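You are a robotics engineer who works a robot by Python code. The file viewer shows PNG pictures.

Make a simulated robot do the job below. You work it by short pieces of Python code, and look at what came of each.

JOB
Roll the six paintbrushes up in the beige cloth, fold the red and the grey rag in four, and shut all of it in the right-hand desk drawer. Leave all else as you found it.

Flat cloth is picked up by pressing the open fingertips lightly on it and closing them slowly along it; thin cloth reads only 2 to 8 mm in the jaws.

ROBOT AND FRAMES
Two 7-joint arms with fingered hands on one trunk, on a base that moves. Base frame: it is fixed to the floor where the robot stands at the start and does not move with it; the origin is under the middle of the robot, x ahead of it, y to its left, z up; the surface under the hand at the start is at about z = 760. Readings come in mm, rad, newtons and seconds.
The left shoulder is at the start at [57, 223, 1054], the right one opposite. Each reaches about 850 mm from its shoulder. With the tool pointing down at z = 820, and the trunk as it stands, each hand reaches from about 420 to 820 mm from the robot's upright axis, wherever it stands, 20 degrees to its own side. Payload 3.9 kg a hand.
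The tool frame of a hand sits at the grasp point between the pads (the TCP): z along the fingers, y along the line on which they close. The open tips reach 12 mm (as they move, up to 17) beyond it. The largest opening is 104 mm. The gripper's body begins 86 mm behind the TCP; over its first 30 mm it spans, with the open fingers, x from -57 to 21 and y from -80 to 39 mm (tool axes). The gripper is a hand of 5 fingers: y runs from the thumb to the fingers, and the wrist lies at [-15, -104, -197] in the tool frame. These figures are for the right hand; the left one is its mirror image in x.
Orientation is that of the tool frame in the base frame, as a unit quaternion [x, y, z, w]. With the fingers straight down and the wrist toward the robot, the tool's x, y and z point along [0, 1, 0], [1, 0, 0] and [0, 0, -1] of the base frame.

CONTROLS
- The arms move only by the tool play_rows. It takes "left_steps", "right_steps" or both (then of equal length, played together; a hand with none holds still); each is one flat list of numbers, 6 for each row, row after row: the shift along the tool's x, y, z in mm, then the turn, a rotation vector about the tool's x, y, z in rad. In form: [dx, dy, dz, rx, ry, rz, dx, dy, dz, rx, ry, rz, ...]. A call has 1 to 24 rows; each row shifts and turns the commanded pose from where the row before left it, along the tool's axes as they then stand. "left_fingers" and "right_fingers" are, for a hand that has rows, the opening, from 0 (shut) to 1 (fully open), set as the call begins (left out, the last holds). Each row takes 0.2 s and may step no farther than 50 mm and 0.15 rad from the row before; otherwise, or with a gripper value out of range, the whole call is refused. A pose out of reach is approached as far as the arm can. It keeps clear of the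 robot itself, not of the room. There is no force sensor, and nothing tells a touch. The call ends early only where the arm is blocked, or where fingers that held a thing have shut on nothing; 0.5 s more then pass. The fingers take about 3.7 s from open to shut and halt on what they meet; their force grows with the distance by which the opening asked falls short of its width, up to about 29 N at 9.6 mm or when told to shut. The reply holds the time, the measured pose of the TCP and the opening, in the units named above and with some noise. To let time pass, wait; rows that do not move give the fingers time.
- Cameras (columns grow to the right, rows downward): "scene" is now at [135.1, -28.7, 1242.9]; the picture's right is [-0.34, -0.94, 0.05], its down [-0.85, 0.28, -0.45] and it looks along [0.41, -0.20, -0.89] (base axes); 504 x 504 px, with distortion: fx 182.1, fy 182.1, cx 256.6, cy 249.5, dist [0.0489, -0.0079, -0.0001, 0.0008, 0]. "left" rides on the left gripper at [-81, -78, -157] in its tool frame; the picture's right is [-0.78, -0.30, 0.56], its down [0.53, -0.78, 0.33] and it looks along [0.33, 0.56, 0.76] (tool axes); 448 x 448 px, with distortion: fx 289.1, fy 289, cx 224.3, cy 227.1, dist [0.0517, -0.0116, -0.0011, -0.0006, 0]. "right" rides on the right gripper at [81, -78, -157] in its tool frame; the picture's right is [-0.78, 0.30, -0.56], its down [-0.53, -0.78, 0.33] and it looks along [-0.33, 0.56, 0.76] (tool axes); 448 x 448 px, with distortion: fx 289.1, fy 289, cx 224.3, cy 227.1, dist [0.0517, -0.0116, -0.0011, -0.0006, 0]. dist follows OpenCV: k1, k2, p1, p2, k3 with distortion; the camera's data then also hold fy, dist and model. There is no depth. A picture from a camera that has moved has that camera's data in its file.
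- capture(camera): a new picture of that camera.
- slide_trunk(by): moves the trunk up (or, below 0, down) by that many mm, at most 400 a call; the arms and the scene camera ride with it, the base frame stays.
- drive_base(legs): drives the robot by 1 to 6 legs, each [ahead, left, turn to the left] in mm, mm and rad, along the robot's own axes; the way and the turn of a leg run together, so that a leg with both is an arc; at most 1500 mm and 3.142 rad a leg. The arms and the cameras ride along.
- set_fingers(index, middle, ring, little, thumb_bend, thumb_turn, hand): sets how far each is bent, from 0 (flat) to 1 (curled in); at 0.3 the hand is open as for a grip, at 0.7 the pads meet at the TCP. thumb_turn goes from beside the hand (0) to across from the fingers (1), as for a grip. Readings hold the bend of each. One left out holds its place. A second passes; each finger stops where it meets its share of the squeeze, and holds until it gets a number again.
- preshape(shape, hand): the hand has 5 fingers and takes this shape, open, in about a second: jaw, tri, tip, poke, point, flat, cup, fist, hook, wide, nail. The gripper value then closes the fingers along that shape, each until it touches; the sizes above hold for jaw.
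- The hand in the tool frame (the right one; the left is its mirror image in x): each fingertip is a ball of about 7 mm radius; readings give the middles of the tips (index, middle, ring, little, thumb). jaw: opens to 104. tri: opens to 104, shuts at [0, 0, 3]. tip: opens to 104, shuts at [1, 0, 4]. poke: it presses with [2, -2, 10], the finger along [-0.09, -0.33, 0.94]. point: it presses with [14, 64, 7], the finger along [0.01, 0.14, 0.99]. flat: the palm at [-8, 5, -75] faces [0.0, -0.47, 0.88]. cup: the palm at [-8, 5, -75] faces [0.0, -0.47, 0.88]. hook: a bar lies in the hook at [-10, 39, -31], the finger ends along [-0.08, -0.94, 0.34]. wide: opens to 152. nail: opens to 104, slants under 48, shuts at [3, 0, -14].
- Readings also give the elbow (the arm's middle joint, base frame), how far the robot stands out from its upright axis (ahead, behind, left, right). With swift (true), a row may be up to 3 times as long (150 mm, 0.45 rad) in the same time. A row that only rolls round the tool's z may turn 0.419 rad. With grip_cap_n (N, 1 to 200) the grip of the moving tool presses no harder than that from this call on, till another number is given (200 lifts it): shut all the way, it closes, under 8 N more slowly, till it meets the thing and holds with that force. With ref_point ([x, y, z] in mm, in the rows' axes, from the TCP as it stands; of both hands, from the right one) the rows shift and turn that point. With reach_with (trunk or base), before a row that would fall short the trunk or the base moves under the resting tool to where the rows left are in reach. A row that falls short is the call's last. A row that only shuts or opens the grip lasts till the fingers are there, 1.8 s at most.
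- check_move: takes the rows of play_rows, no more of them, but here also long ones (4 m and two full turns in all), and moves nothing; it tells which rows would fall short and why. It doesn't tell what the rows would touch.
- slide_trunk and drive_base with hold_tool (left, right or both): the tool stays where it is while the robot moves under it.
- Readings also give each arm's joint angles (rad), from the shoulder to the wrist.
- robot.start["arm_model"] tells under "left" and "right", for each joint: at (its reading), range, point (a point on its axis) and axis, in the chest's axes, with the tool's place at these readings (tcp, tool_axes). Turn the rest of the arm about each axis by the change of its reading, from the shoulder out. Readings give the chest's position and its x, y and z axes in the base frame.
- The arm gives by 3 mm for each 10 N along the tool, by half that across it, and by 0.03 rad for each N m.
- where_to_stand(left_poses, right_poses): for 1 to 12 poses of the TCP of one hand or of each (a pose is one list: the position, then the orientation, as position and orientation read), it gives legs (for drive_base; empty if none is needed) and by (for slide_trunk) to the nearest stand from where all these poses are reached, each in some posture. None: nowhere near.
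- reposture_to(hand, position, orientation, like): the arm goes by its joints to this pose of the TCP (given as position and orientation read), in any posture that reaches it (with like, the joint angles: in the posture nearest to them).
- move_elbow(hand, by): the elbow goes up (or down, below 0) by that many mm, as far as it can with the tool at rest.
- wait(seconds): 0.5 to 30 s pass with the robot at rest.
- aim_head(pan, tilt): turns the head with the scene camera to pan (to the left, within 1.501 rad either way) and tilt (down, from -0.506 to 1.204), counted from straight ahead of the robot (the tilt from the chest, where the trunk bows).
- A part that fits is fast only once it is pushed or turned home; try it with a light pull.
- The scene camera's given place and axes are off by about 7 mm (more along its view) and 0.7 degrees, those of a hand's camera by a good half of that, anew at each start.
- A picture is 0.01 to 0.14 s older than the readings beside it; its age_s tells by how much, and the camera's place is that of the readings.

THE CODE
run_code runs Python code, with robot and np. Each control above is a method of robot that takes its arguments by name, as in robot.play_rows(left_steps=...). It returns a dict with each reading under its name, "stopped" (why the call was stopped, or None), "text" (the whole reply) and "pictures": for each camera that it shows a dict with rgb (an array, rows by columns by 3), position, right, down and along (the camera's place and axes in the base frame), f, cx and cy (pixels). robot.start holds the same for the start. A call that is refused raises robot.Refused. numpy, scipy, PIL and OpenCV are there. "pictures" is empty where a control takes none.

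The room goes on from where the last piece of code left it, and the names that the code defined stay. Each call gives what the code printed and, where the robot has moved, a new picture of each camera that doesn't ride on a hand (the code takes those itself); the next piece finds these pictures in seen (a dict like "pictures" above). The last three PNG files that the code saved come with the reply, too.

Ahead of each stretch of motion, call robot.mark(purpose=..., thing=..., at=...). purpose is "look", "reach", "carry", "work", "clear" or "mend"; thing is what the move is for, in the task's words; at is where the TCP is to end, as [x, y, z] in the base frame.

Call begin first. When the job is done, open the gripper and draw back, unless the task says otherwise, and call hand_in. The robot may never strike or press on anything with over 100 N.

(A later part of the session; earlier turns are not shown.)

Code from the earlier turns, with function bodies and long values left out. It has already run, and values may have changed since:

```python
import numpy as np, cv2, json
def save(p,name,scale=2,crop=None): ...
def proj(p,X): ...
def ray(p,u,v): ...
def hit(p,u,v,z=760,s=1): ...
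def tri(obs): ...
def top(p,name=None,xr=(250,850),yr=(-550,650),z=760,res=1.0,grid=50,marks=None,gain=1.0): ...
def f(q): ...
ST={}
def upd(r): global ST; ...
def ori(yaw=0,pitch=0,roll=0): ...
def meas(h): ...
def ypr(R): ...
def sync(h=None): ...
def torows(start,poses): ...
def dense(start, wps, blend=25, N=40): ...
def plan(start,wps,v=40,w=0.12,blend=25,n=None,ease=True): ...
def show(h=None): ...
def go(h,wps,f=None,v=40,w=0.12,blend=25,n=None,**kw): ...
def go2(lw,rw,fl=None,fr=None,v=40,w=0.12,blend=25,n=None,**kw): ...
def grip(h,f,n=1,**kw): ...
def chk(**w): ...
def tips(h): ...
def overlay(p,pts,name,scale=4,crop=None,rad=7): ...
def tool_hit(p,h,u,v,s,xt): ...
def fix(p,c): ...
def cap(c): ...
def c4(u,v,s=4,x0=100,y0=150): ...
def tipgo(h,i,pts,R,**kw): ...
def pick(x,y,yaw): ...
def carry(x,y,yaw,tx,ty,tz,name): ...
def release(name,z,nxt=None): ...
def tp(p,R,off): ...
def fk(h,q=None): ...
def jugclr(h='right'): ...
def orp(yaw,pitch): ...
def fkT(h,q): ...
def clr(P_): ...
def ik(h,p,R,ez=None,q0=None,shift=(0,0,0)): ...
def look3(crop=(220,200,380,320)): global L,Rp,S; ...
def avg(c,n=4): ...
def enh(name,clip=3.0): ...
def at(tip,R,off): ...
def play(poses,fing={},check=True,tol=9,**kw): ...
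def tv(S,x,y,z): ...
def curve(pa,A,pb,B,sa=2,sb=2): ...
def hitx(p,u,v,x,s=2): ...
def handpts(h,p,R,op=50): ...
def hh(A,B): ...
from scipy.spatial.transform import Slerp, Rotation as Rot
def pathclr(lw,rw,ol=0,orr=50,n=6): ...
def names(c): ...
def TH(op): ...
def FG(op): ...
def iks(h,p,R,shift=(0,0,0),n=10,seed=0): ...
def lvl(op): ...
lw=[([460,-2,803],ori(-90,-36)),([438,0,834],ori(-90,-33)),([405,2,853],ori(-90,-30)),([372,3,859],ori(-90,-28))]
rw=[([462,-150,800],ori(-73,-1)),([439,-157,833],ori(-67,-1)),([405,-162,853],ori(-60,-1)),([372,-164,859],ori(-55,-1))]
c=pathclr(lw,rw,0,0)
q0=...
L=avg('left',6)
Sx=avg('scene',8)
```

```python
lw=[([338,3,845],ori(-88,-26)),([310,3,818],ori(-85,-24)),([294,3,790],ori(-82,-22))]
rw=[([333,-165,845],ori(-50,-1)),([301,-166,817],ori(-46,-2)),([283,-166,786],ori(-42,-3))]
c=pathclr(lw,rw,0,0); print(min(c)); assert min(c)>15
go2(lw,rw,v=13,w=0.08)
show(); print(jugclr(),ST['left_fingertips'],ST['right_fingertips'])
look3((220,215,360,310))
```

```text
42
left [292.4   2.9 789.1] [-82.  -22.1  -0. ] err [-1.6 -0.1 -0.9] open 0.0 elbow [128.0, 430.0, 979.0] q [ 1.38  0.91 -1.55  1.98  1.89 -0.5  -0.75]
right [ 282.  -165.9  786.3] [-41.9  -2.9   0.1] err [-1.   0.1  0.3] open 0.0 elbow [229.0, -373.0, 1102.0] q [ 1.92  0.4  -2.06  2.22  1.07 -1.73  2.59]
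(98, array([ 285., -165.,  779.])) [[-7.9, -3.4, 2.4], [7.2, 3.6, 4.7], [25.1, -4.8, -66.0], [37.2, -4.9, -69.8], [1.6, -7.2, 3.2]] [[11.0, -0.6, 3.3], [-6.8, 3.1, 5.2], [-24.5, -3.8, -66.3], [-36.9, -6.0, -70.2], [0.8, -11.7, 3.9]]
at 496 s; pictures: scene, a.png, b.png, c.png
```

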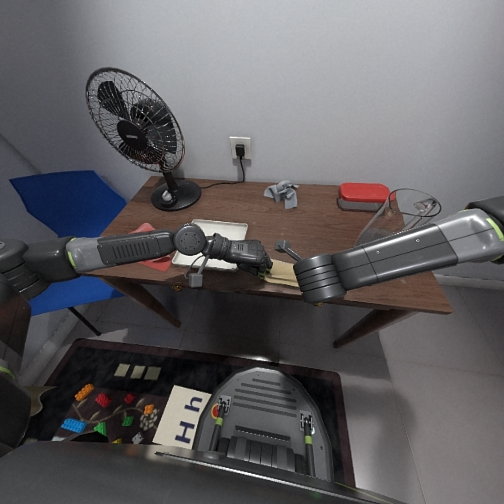

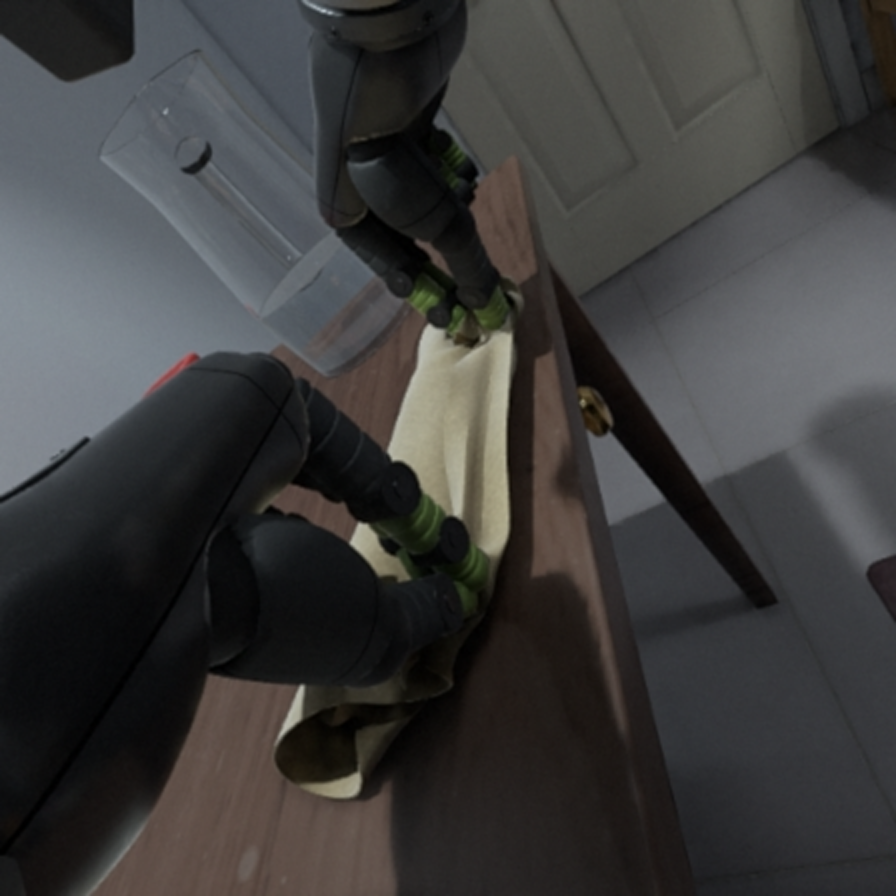

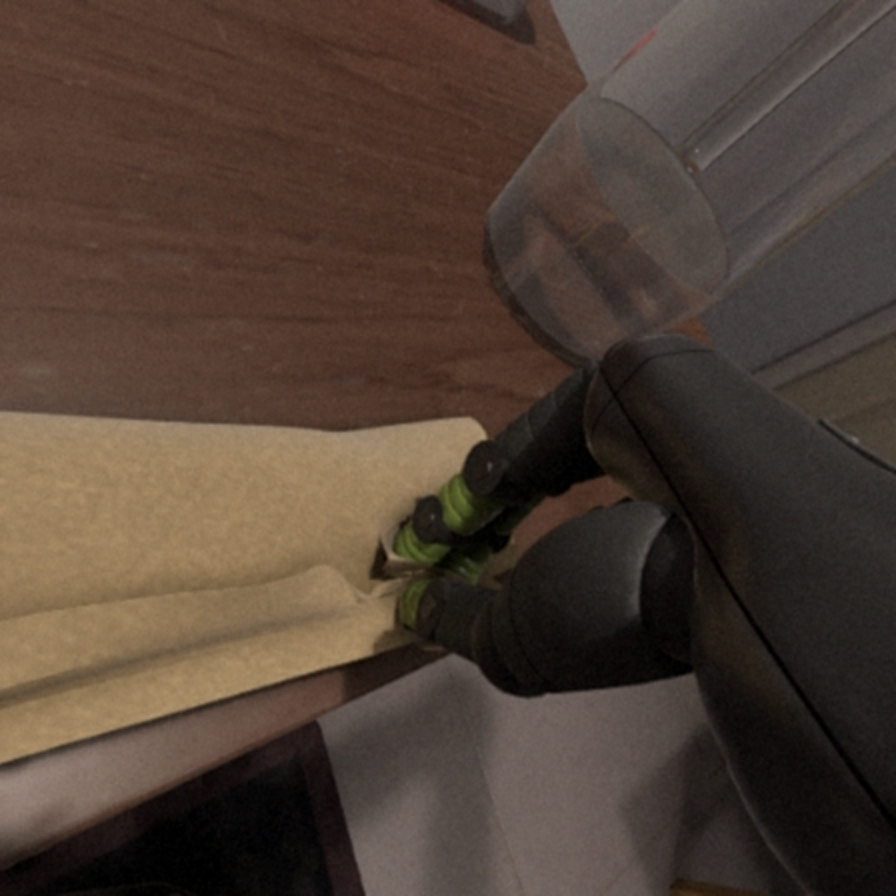

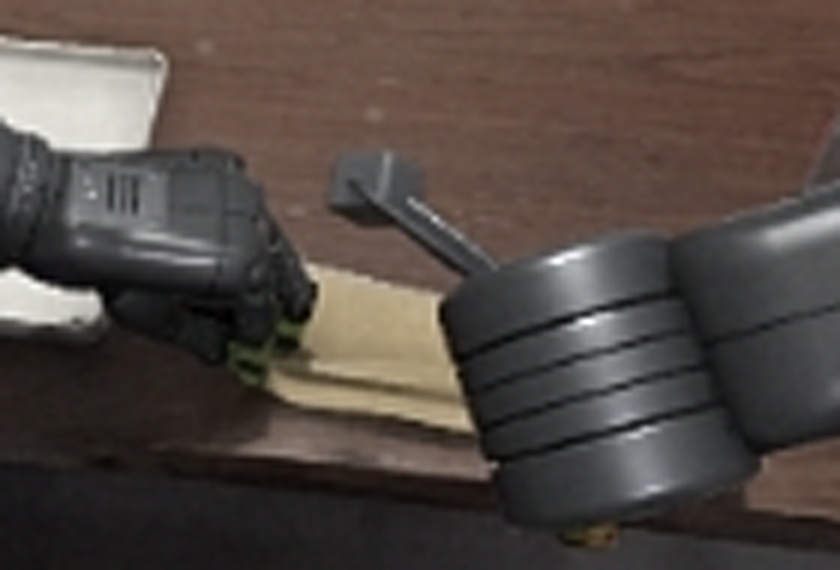

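```python
L=avg('left',5); Sx=avg('scene',6); Rp=avg('right',5)
top(Rp,'a.png',xr=(240,420),yr=(-240,80),z=778,res=0.35,grid=20); enh('a.png',3.0)
top(L,'b.png',xr=(240,420),yr=(-240,80),z=775,res=0.35,grid=20); enh('b.png',3.0)
save(L,'c.png',4,(120,130,290,410)); enh('c.png',3.0)
```

```text
at 496 s; pictures: a.png, b.png, c.png
```

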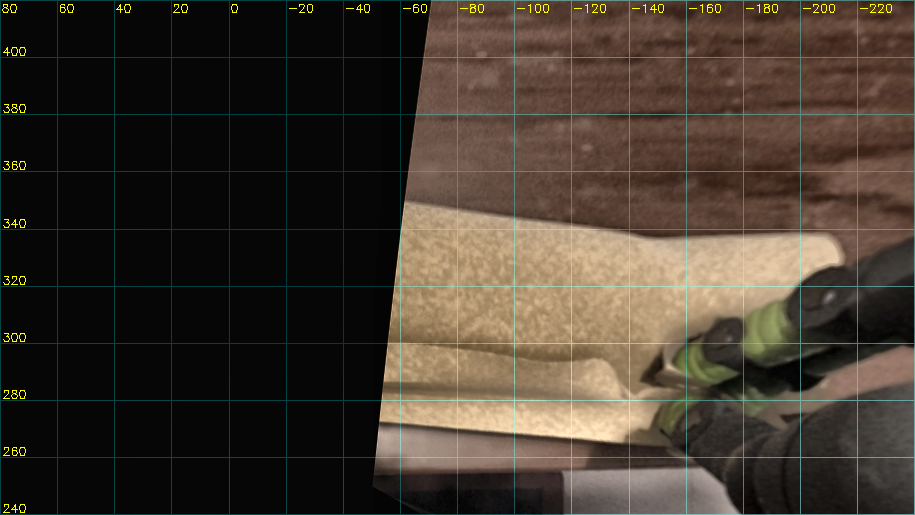

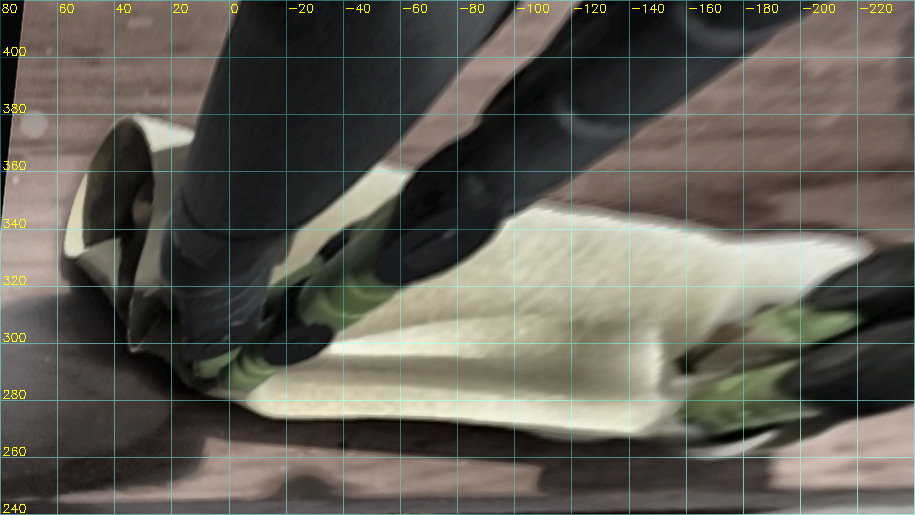

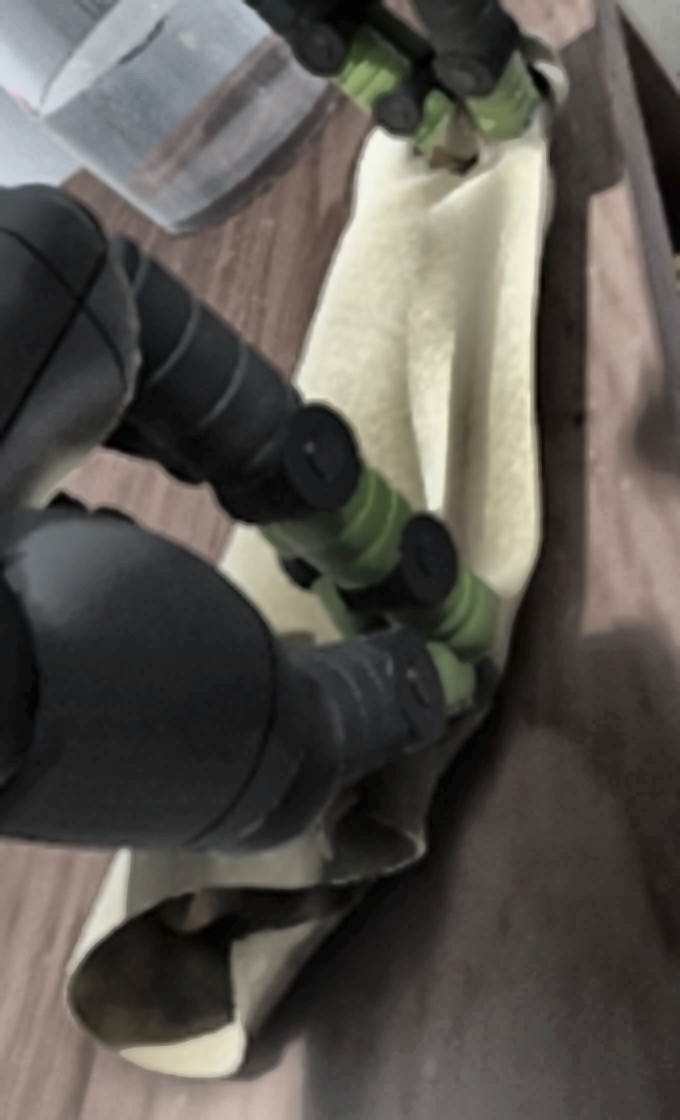

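```python
def Ry(a): return Rot.from_euler('y',a,degrees=True)
for a in (-30,-40,-50):
    for h,p_,R_ in (('left',[287,2,787],Ry(a)*ori(-70,-15)),('right',[276,-166,785],Ry(a)*ori(-30,0)),('right',[276,-166,785],Ry(a)*ori(-15,0))):
        q,e,P_=ik(h,np.array(p_,float),R_); print(a,h,round(e,1),np.round(q,2),np.round(P_[3]),np.round(P_[5]), round((handpts(h,p_,R_,0)[:,2]-handpts(h,p_,R_,0)[:,3])[handpts(h,p_,R_,0)[:,0]>235].min()))
lw=[([287,2,787],Ry(-45)*ori(-70,-15))]; rw=[([276,-166,785],Ry(-40)*ori(-25,0))]
print(pathclr(lw,rw,0,0)); chk(left=lw,right=rw)
```

```text
-30 left 0.0 [ 0.64  0.84 -0.93  2.34  0.54 -0.68 -0.16] [ 46. 419. 853.] [172. 150. 910.] 775
-30 right 3.4 [ 1.89  0.22 -2.38  2.43  0.55 -2.    2.99] [ 251. -317. 1088.] [  96. -128.  909.] 771
-30 right 0.0 [ 1.91  0.24 -2.48  2.48  0.32 -1.96  2.78] [ 248. -327. 1092.] [  87. -153.  904.] 772
-40 left 0.0 [ 0.39  0.75 -0.75  2.35  0.44 -0.63 -0.4 ] [ -2. 400. 813.] [153. 150. 888.] 775
-40 right 37.9 [ 1.89  0.24 -2.46  2.4   0.39 -2.    2.99] [ 249. -325. 1086.] [ 105. -142.  892.] 771
-40 right 28.3 [ 1.92  0.17 -2.56  2.44  0.29 -2.    2.87] [ 252. -304. 1097.] [  92. -153.  888.] 771
-50 left 0.0 [ 1.41  0.9  -2.04  2.34  2.38  0.74 -2.11] [133. 432. 974.] [137. 150. 863.] 775
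-50 right 71.5 [ 1.86  0.28 -2.53  2.36  0.19 -2.    2.99] [ 247. -341. 1078.] [ 115. -160.  873.] 770
-50 right 0.0 [ 1.02  0.66 -1.91  2.36 -0.85 -2.    1.89] [ 129. -445.  871.] [  57. -153.  832.] 771
[41, 42, 44, 48, 52]
right hand would fall short: row 1 (row 1: joint 6, 7 at its end (1 is at the shoulder); short by 3.0 mm and 0.157 rad; another posture of the arm reaches the last pose; with reach_with the robot looks for a place from which the rows are in reach)
left fingertips at the last pose, as now bent (base frame): [[282.0, 3.0, 778.0], [294.0, 1.0, 789.0], [253.0, 31.0, 842.0], [258.0, 36.0, 852.0], [288.0, 9.0, 782.0]]
right fingertips at the last pose, as now bent (base frame): [[281.0, -156.0, 785.0], [278.0, -174.0, 781.0], [222.0, -187.0, 826.0], [214.0, -197.0, 825.0], [270.0, -160.0, 775.0]]
at 496 s; pictures: scene
```

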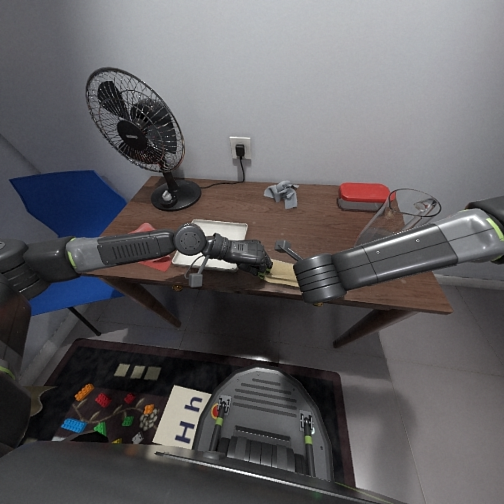

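```python
robot.mark(purpose='work',thing='wrap the tail of the beige cloth over the paintbrushes',at=[276,-166,785])
r=robot.drive_base(legs=[[-100,0,0]],hold_tool='both'); upd(r); print(r['stopped'],ST['robot x, y, heading']); sync()
show(); print(ST['left_fingertips'],ST['right_fingertips'])
lw=[([287,2,787],Ry(-45)*ori(-70,-15))]; rw=[([276,-166,785],Ry(-42)*ori(-22,0))]
print(pathclr(lw,rw,0,0)); chk(left=lw,right=rw)
```

```text
None [-237.6, -35.4, -0.006]
left [289.7   1.2 789.2] [-82.2 -22.1  -0. ] err [0. 0. 0.] open 0.0 elbow [65.0, 384.0, 960.0] q [ 1.35  0.72 -1.4   1.57  2.1  -0.72 -1.01]
right [ 279.  -167.1  785.8] [-42.1  -2.8   0.1] err [0. 0. 0.] open 0.0 elbow [126.0, -370.0, 1105.0] q [ 1.93  0.39 -2.06  1.88  1.06 -1.56  2.31]
[[-7.9, -3.4, 2.4], [7.2, 3.6, 4.7], [25.1, -4.8, -66.0], [37.2, -4.9, -69.8], [1.6, -7.2, 3.2]] [[11.0, -0.6, 3.3], [-6.8, 3.1, 5.2], [-24.5, -3.8, -66.3], [-36.9, -6.0, -70.2], [0.8, -11.7, 3.9]]
[41, 43, 46, 51, 57]
every row is in reach
left fingertips at the last pose, as now bent (base frame): [[283.0, 3.0, 779.0], [296.0, 1.0, 790.0], [254.0, 31.0, 843.0], [259.0, 37.0, 853.0], [290.0, 9.0, 783.0]]
right fingertips at the last pose, as now bent (base frame): [[281.0, -156.0, 785.0], [280.0, -173.0, 781.0], [222.0, -188.0, 825.0], [215.0, -198.0, 824.0], [271.0, -160.0, 775.0]]
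at 499 s; pictures: scene
```

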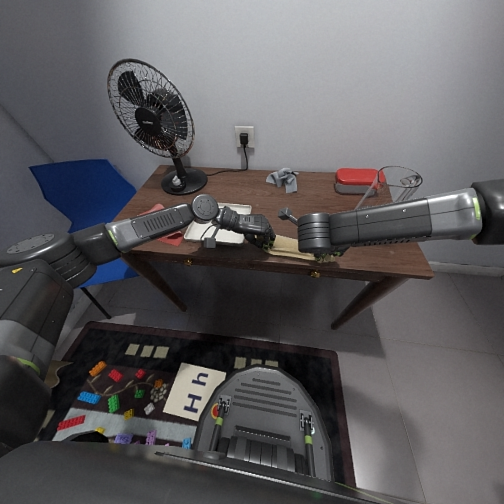

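```python
lw=[([285,2,785],Ry(-48)*ori(-70,-15))]; rw=[([273,-166,784],Ry(-48)*ori(-22,0))]
go2(lw,rw,w=0.09)
show(); print(ST['left_fingertips'],ST['right_fingertips'])
look3((230,215,360,290))
```

```text
left [285.    1.4 785.2] [-88.1 -24.8  50.3] err [ 0.  -0.6  0.2] open 0.0 elbow [-33.0, 400.0, 854.0] q [ 0.75  0.77 -1.02  2.02  0.35 -0.33 -0.24]
right [ 272.5 -165.5  784.5] [-31.1 -43.5  22.8] err [-0.5  0.5  0.5] open 0.0 elbow [119.0, -387.9, 1001.0] q [ 1.6   0.44 -2.27  2.12 -0.16 -1.96  2.52]
[[-7.9, -3.4, 2.4], [7.2, 3.6, 4.7], [25.1, -4.8, -66.0], [37.2, -4.9, -69.8], [1.6, -7.2, 3.2]] [[11.0, -0.6, 3.3], [-7.4, 2.7, 3.9], [-24.5, -3.8, -66.3], [-36.9, -6.0, -70.2], [0.8, -11.7, 3.9]]
at 502 s; pictures: scene, a.png, b.png, c.png
```

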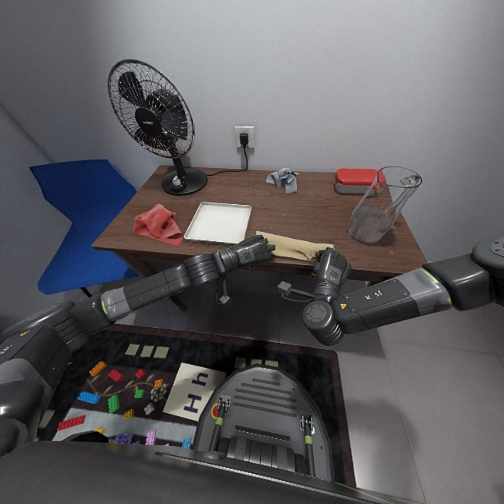

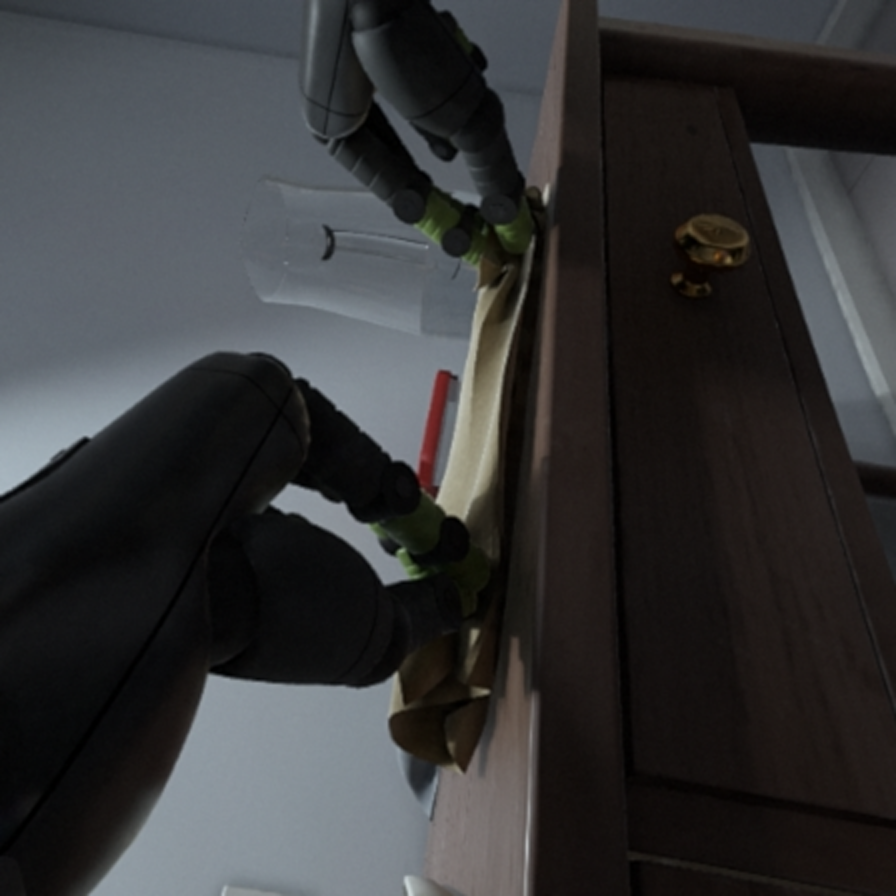

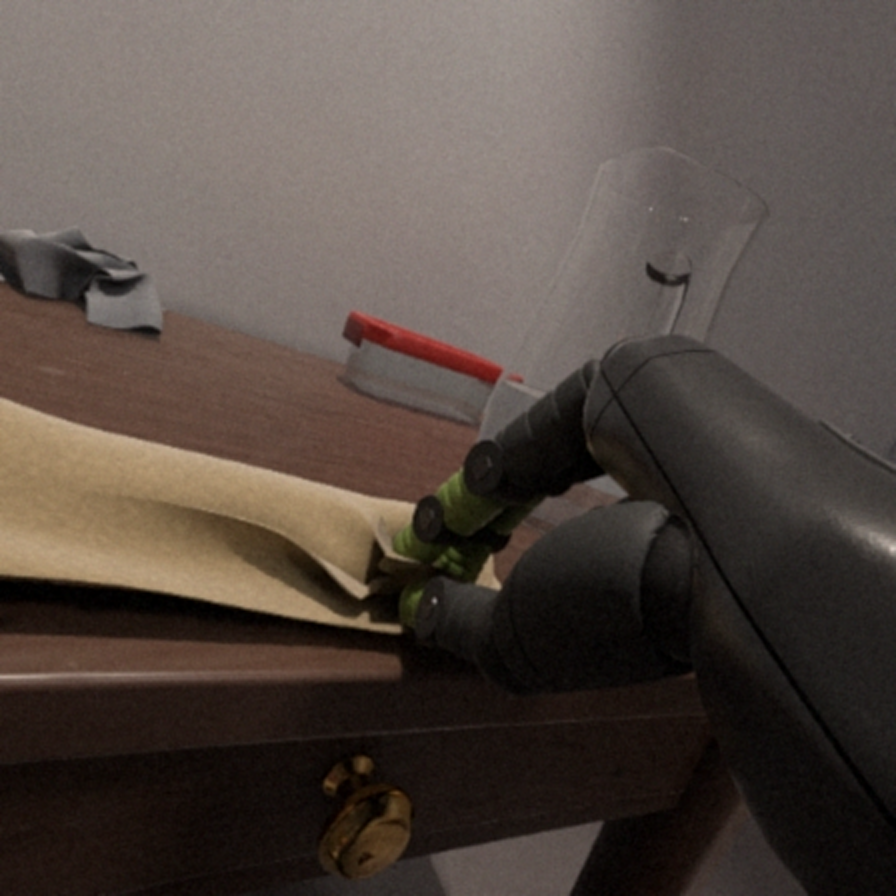

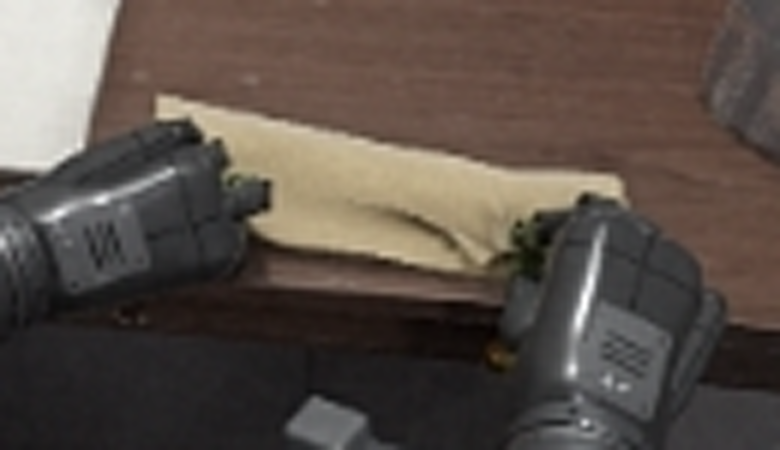

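```python
L_dr=avg('left',6); R_dr=avg('right',6); S_dr=avg('scene',6)
robot.mark(purpose='clear',thing='beige cloth',at=[262,-160,795])
lw=[([282,4,790],Ry(-48)*ori(-70,-15))]; rw=[([270,-166,790],Ry(-48)*ori(-22,0))]
go2(lw,rw,fl=22/104,fr=22/104,n=5)
show(); print(tips('left'),tips('right'))
look3((230,215,360,290))
```

```text
left [282.5   4.3 790.1] [-88.  -24.6  50.2] err [0.5 0.3 0.1] open 23.8 elbow [-34.0, 404.0, 856.0] q [ 0.75  0.78 -1.02  2.04  0.35 -0.34 -0.24]
right [ 270.3 -165.9  790.6] [-31.  -43.5  22.7] err [0.3 0.1 0.6] open 21.8 elbow [105.0, -408.0, 978.0] q [ 1.52  0.51 -2.15  2.15 -0.26 -1.95  2.38]
[[280.7 -15.  789.2]
 [290.7 -10.3 802.2]
 [255.5  32.7 836.4]
 [255.8  39.1 848.2]
 [284.9  21.1 780.3]] [[ 286.4 -164.4  803.4]
 [ 282.2 -181.   797.8]
 [ 217.9 -187.2  816.2]
 [ 210.3 -196.4  816.3]
 [ 260.8 -158.6  775.4]]
at 504 s; pictures: scene, a.png, b.png, c.png
```

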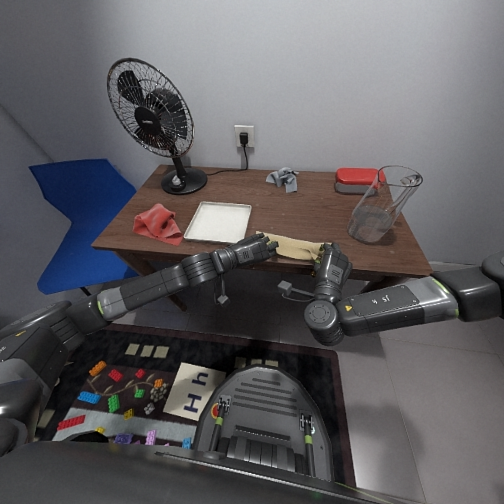

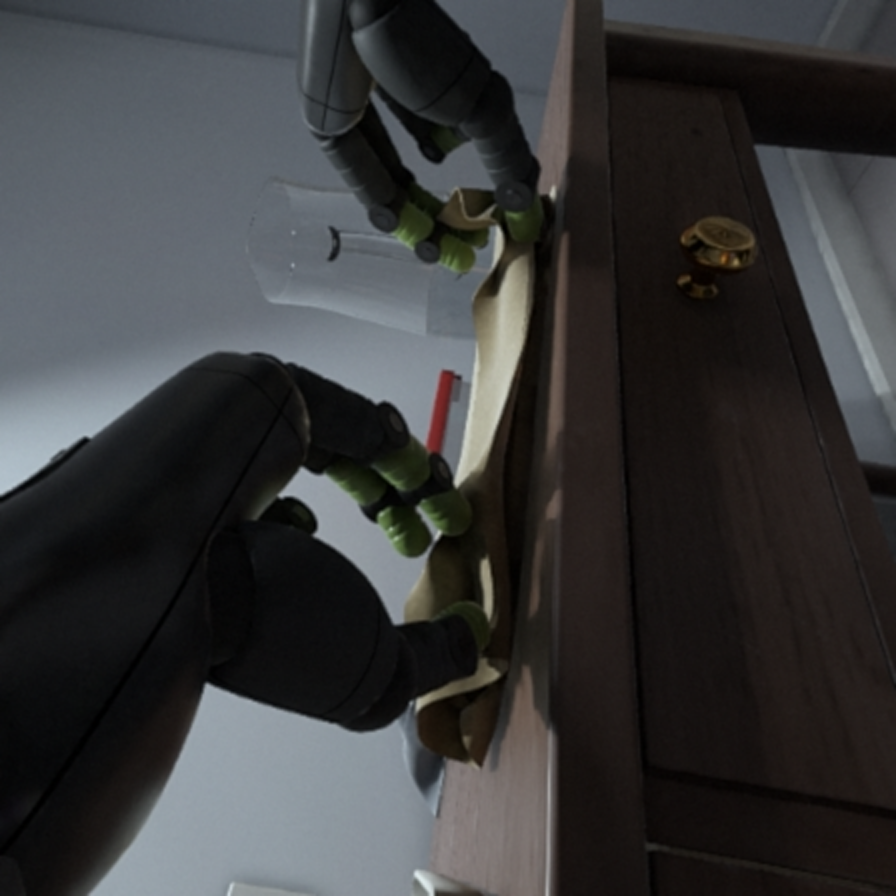

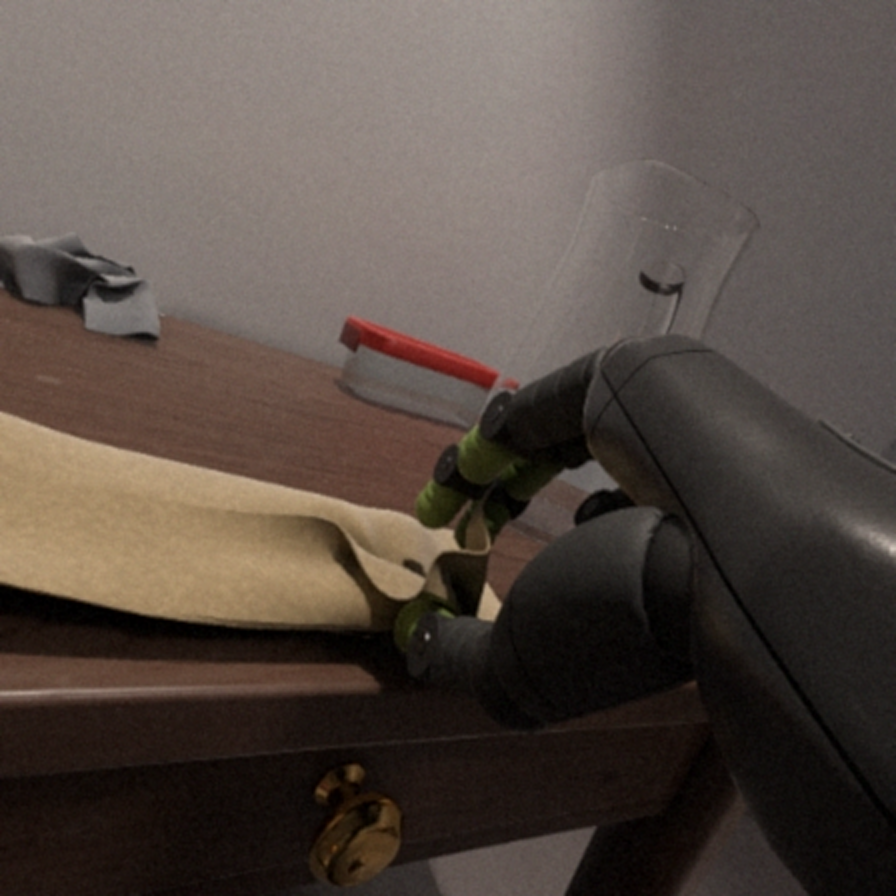

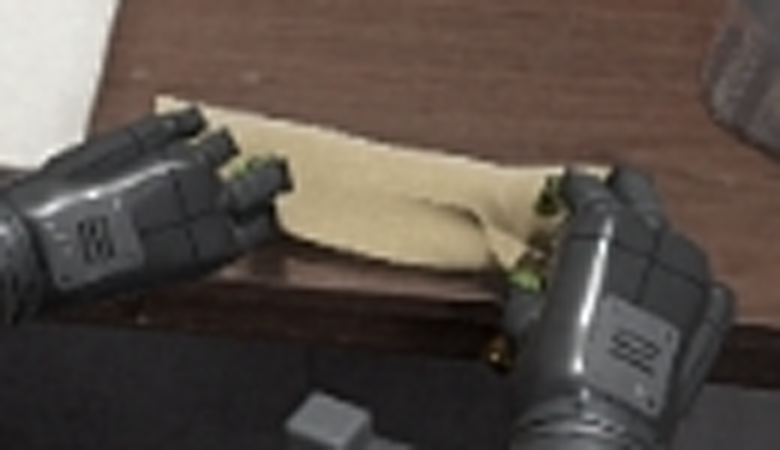

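```python
L=avg('left',6); Sx=avg('scene',8); Rp=avg('right',6)
print(tri([(Rp,335,521,2),(L,472,296,2)]))
print(tri([(Rp,335,521,2),(Sx,309.2,250,1)]))
for u,v in [(335,521),(260,514),(200,512),(130,503),(60,490),(372,590),(330,630),(150,620),(20,590)]:
    print((u,v),[np.round(hit(Rp,u,v,z,2)).tolist() for z in (775,785,795)])
save(Rp,'a.png',4,(0,190,270,340)); enh('a.png',3.0)
save(L,'b.png',5,(190,80,300,400)); enh('b.png',3.0)
```

```text
(array([ 282.94191749, -130.04428305,  795.78984066]), [1.3026119303497605, 1.3026119303497887])
(array([ 290.93990998, -129.4873136 ,  794.47736215]), [2.8903341088997303, 2.8903341088997565])
(335, 521) [[331.0, -150.0, 775.0], [309.0, -141.0, 785.0], [287.0, -131.0, 795.0]]
(260, 514) [[328.0, -119.0, 775.0], [306.0, -113.0, 785.0], [284.0, -107.0, 795.0]]
(200, 512) [[322.0, -98.0, 775.0], [301.0, -94.0, 785.0], [280.0, -90.0, 795.0]]
(130, 503) [[321.0, -77.0, 775.0], [300.0, -76.0, 785.0], [280.0, -74.0, 795.0]]
(60, 490) [[324.0, -58.0, 775.0], [302.0, -59.0, 785.0], [281.0, -59.0, 795.0]]
(372, 590) [[282.0, -149.0, 775.0], [265.0, -140.0, 785.0], [248.0, -131.0, 795.0]]
(330, 630) [[259.0, -129.0, 775.0], [245.0, -121.0, 785.0], [230.0, -114.0, 795.0]]
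(150, 620) [[260.0, -83.0, 775.0], [245.0, -81.0, 785.0], [231.0, -79.0, 795.0]]
(20, 590) [[269.0, -57.0, 775.0], [253.0, -57.0, 785.0], [238.0, -58.0, 795.0]]
at 504 s; pictures: a.png, b.png
```

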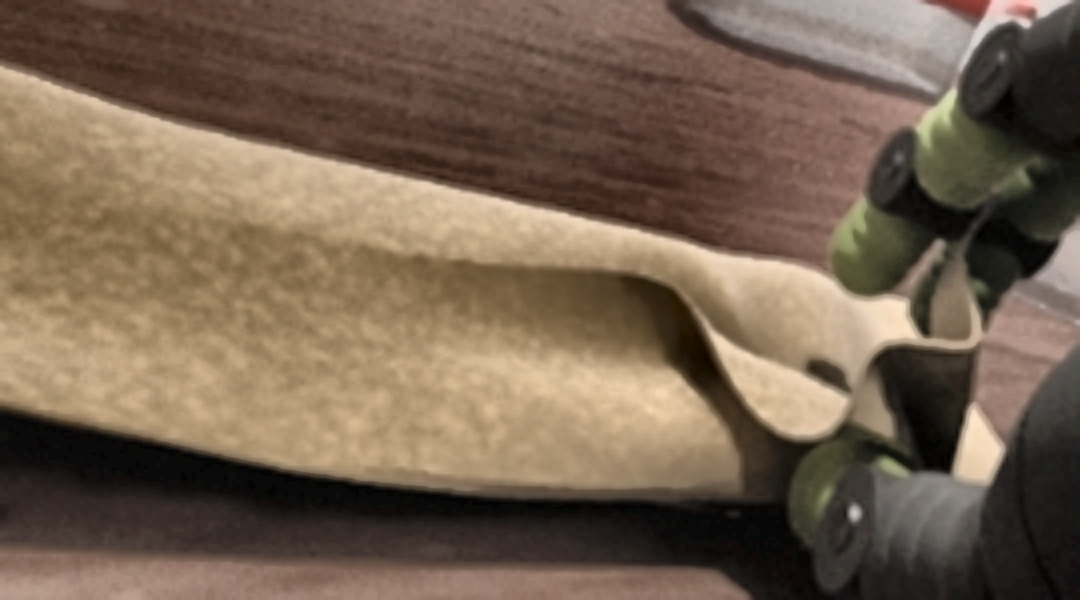

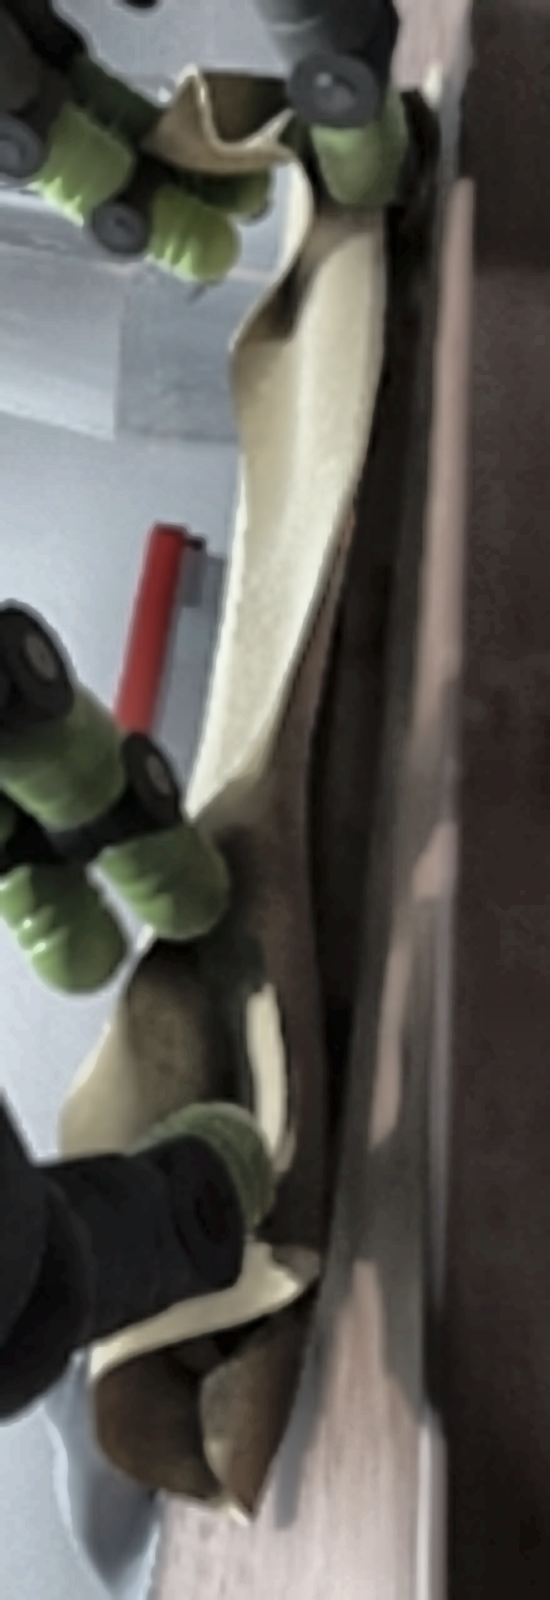

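```python
lw=[([268,8,797],Ry(-46)*ori(-68,-15)),([258,14,815],Ry(-38)*ori(-60,-15)),([262,20,825],Ry(-30)*ori(-55,-15))]
rw=[([252,-165,796],Ry(-46)*ori(-20,0)),([256,-145,822],Ry(-30)*ori(-10,0)),([280,-114,820],orp(0,-14))]
c=pathclr(lw,rw,22,22); print(min(c)); assert min(c)>15
robot.mark(purpose='reach',thing='end of the beige cloth',at=[284,-114,791])
go2(lw,rw,v=[9,14,14],w=0.1,blend=12)
show(); print(tips('left'),tips('right'))
L=avg('left',5); Sx=avg('scene',8); Rp=avg('right',5)
save(L,'a.png',2); save(Rp,'b.png',2); enh('a.png',2.0); enh('b.png',2.0); save(Sx,'c.png',8,(235,215,350,280))
```

```text
37
left [261.5  20.3 824.8] [-66.2 -30.2  28.2] err [-0.5  0.3 -0.2] open 23.8 elbow [-42.0, 404.0, 852.0] q [ 0.7   0.78 -0.84  2.2   0.45 -0.67  0.07]
right [ 280.4 -113.9  819.8] [  0. -14.   0.] err [ 0.4  0.1 -0.2] open 21.6 elbow [106.0, -424.0, 1050.0] q [ 1.74  0.57 -1.83  2.12  0.53 -1.42  1.74]
[[263.8   1.1 827.1]
 [275.8   9.9 835.5]
 [243.3  52.3 873. ]
 [245.6  60.8 883.1]
 [257.2  35.  812.6]] [[ 299.  -104.9  820.9]
 [ 298.8 -122.9  820.3]
 [ 260.  -139.5  872.6]
 [ 257.5 -149.8  877.9]
 [ 262.6 -113.7  812.2]]
at 507 s; pictures: scene, a.png, b.png, c.png
```

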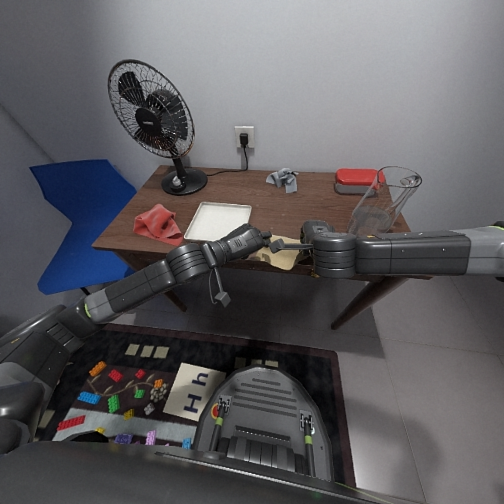

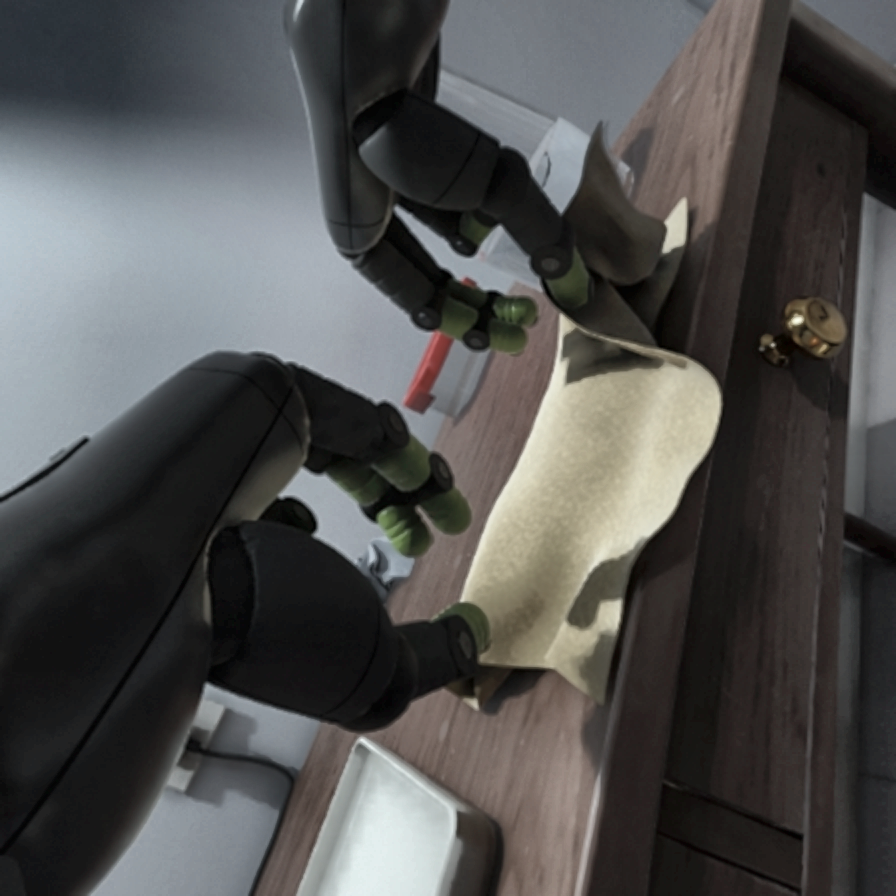

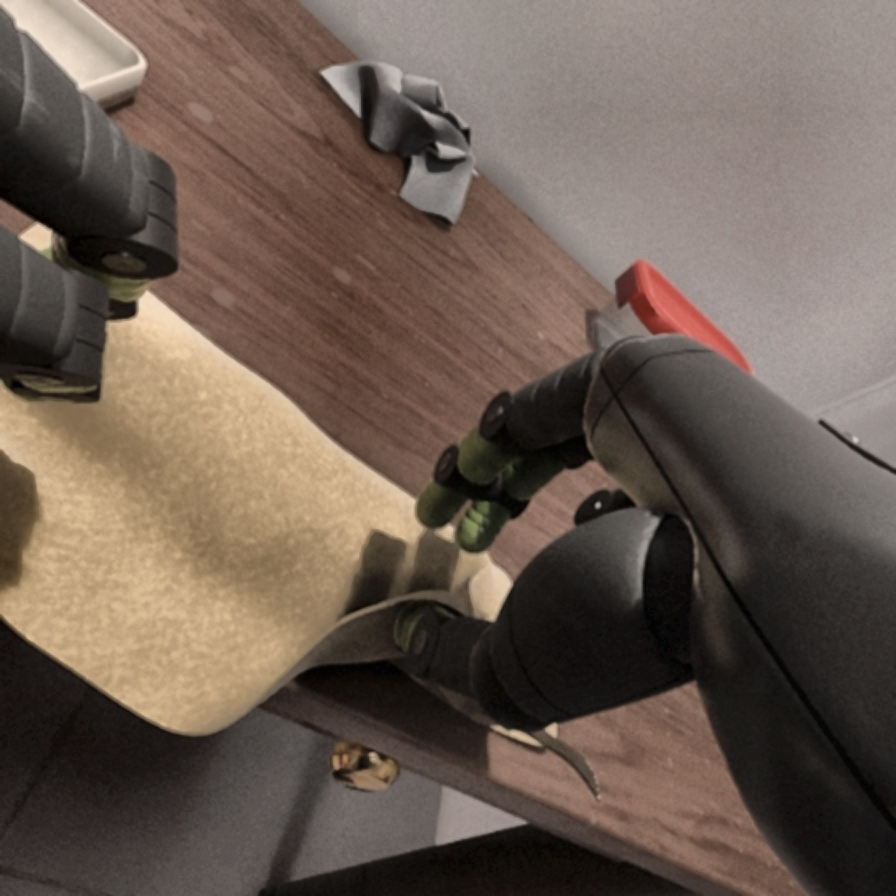

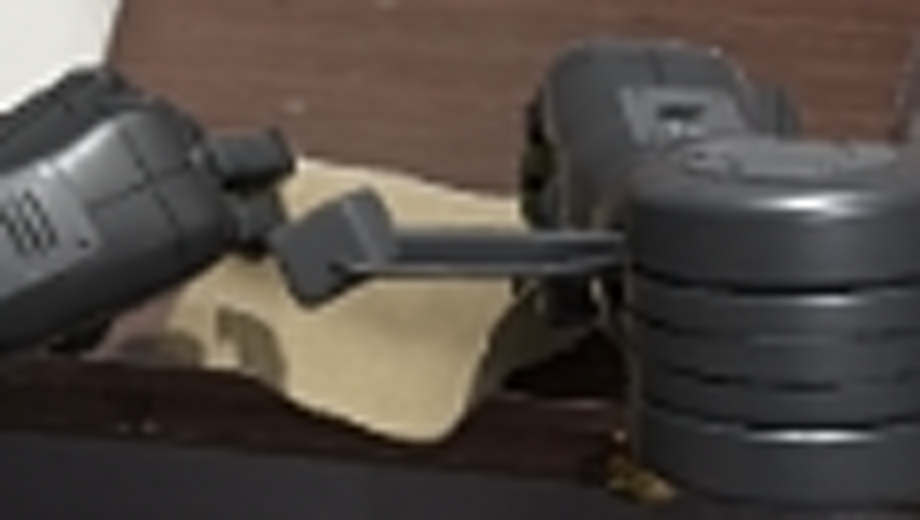

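```python
robot.mark(purpose='work',thing='lay the end of the beige cloth down',at=[205,-150,790])
rw=[([262,-124,808],orp(0,-16)),([236,-140,794],orp(0,-20)),([205,-150,790],orp(0,-22))]
lw=[([262,35,835],Ry(-24)*ori(-52,-15)),([265,55,845],Ry(-18)*ori(-50,-15)),([270,80,850],Ry(-12)*ori(-50,-15))]
go2(lw,rw,fr=30/104,v=11,w=0.1,blend=12)
show()
L=avg('left',5); Sx=avg('scene',8); Rp=avg('right',5)
save(L,'a.png',2); save(Rp,'b.png',2); enh('a.png',2.0); enh('b.png',2.0); save(Sx,'c.png',8,(235,215,350,280))
```

```text
left [270.2  80.5 850. ] [-53.3 -22.4  10. ] err [0.2 0.5 0. ] open 23.8 elbow [-29.0, 437.0, 908.0] q [ 0.89  0.92 -0.78  2.15  0.96 -0.84  0.08]
right [ 204.7 -150.5  790.6] [  0.2 -22.1   0.1] err [-0.3 -0.5  0.6] open 28.2 elbow [85.0, -452.0, 1016.0] q [ 1.62  0.67 -2.01  2.41  0.13 -1.64  1.92]
at 510 s; pictures: scene, a.png, b.png, c.png
```

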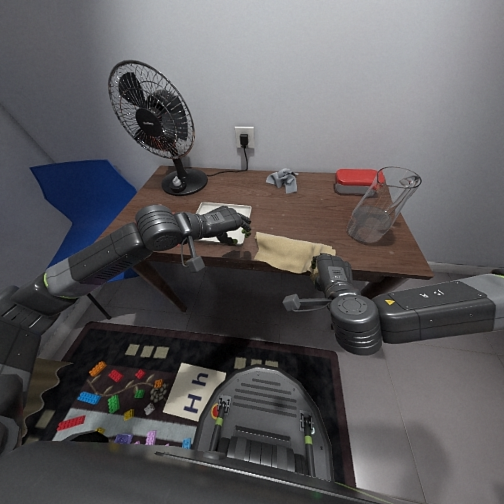

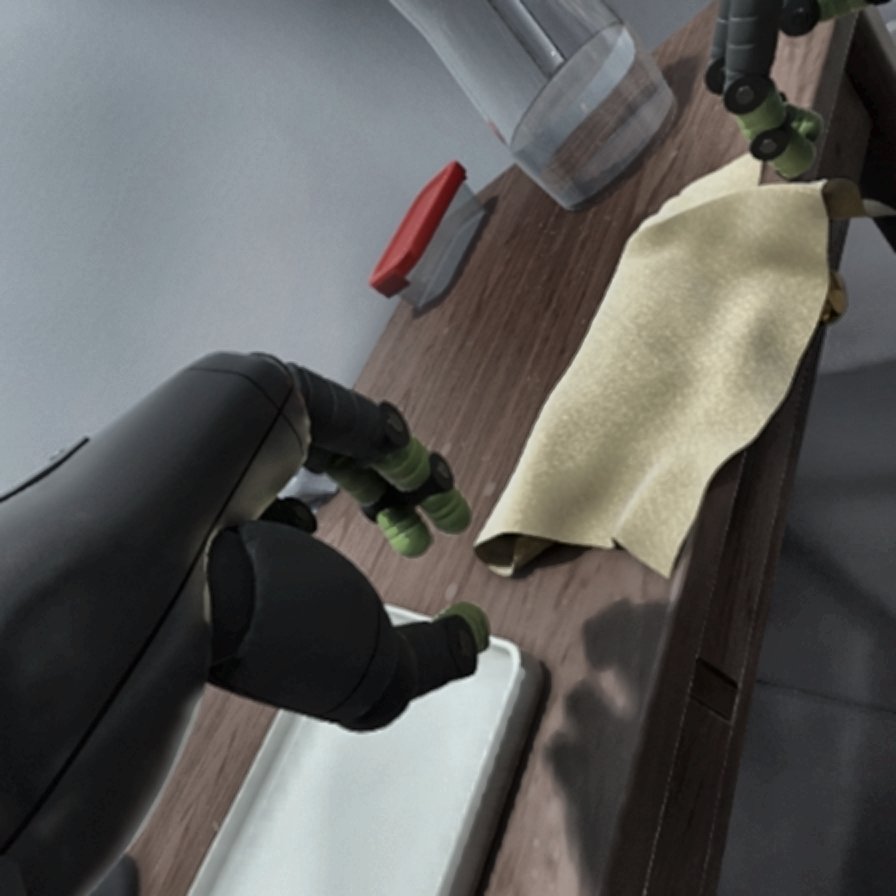

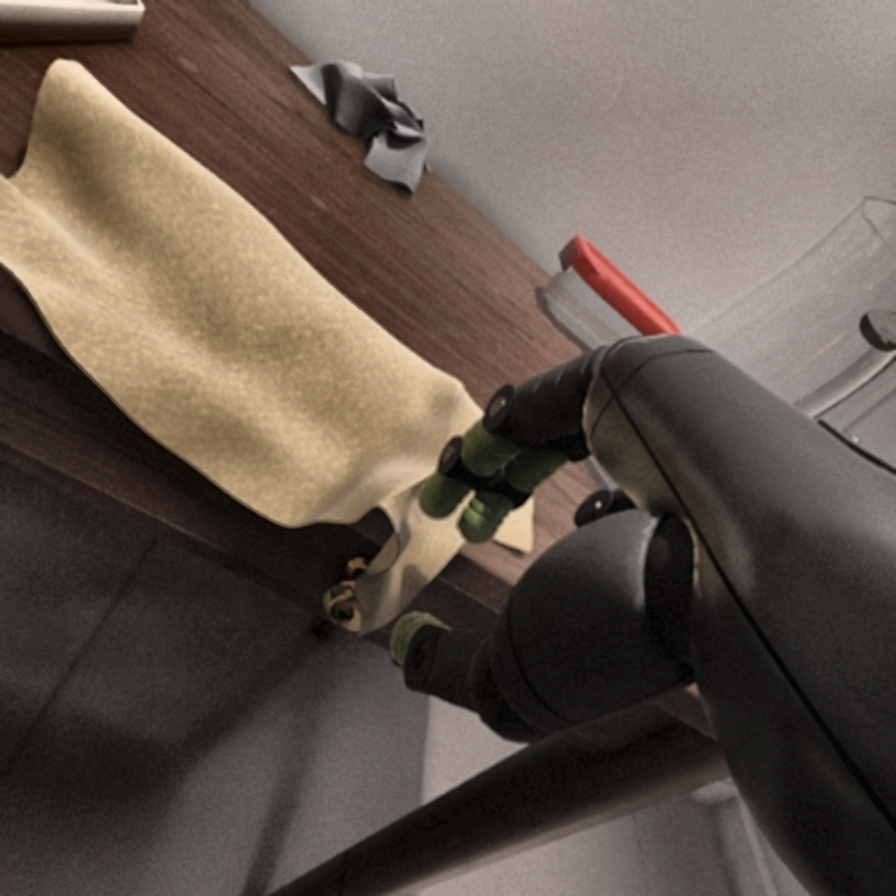

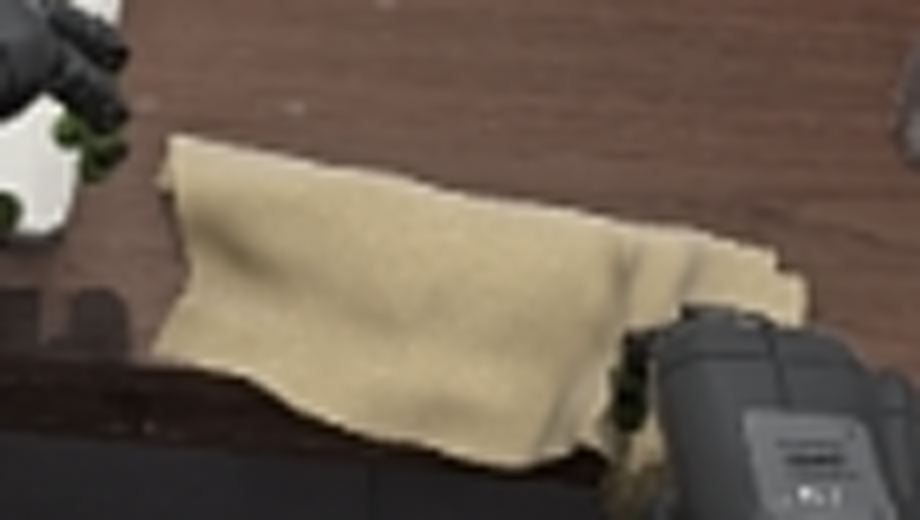

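```python
L=avg('left',6); Sx=avg('scene',8); Rp=avg('right',6)
top(Rp,'a.png',xr=(200,400),yr=(-240,80),z=775,res=0.35,grid=20); enh('a.png',3.0)
top(L,'b.png',xr=(200,400),yr=(-240,80),z=775,res=0.35,grid=20); enh('b.png',3.0)
top(Sx,'c.png',xr=(200,400),yr=(-240,80),z=775,res=0.35,grid=20); enh('c.png',3.0)
```

```text
at 510 s; pictures: a.png, b.png, c.png
```

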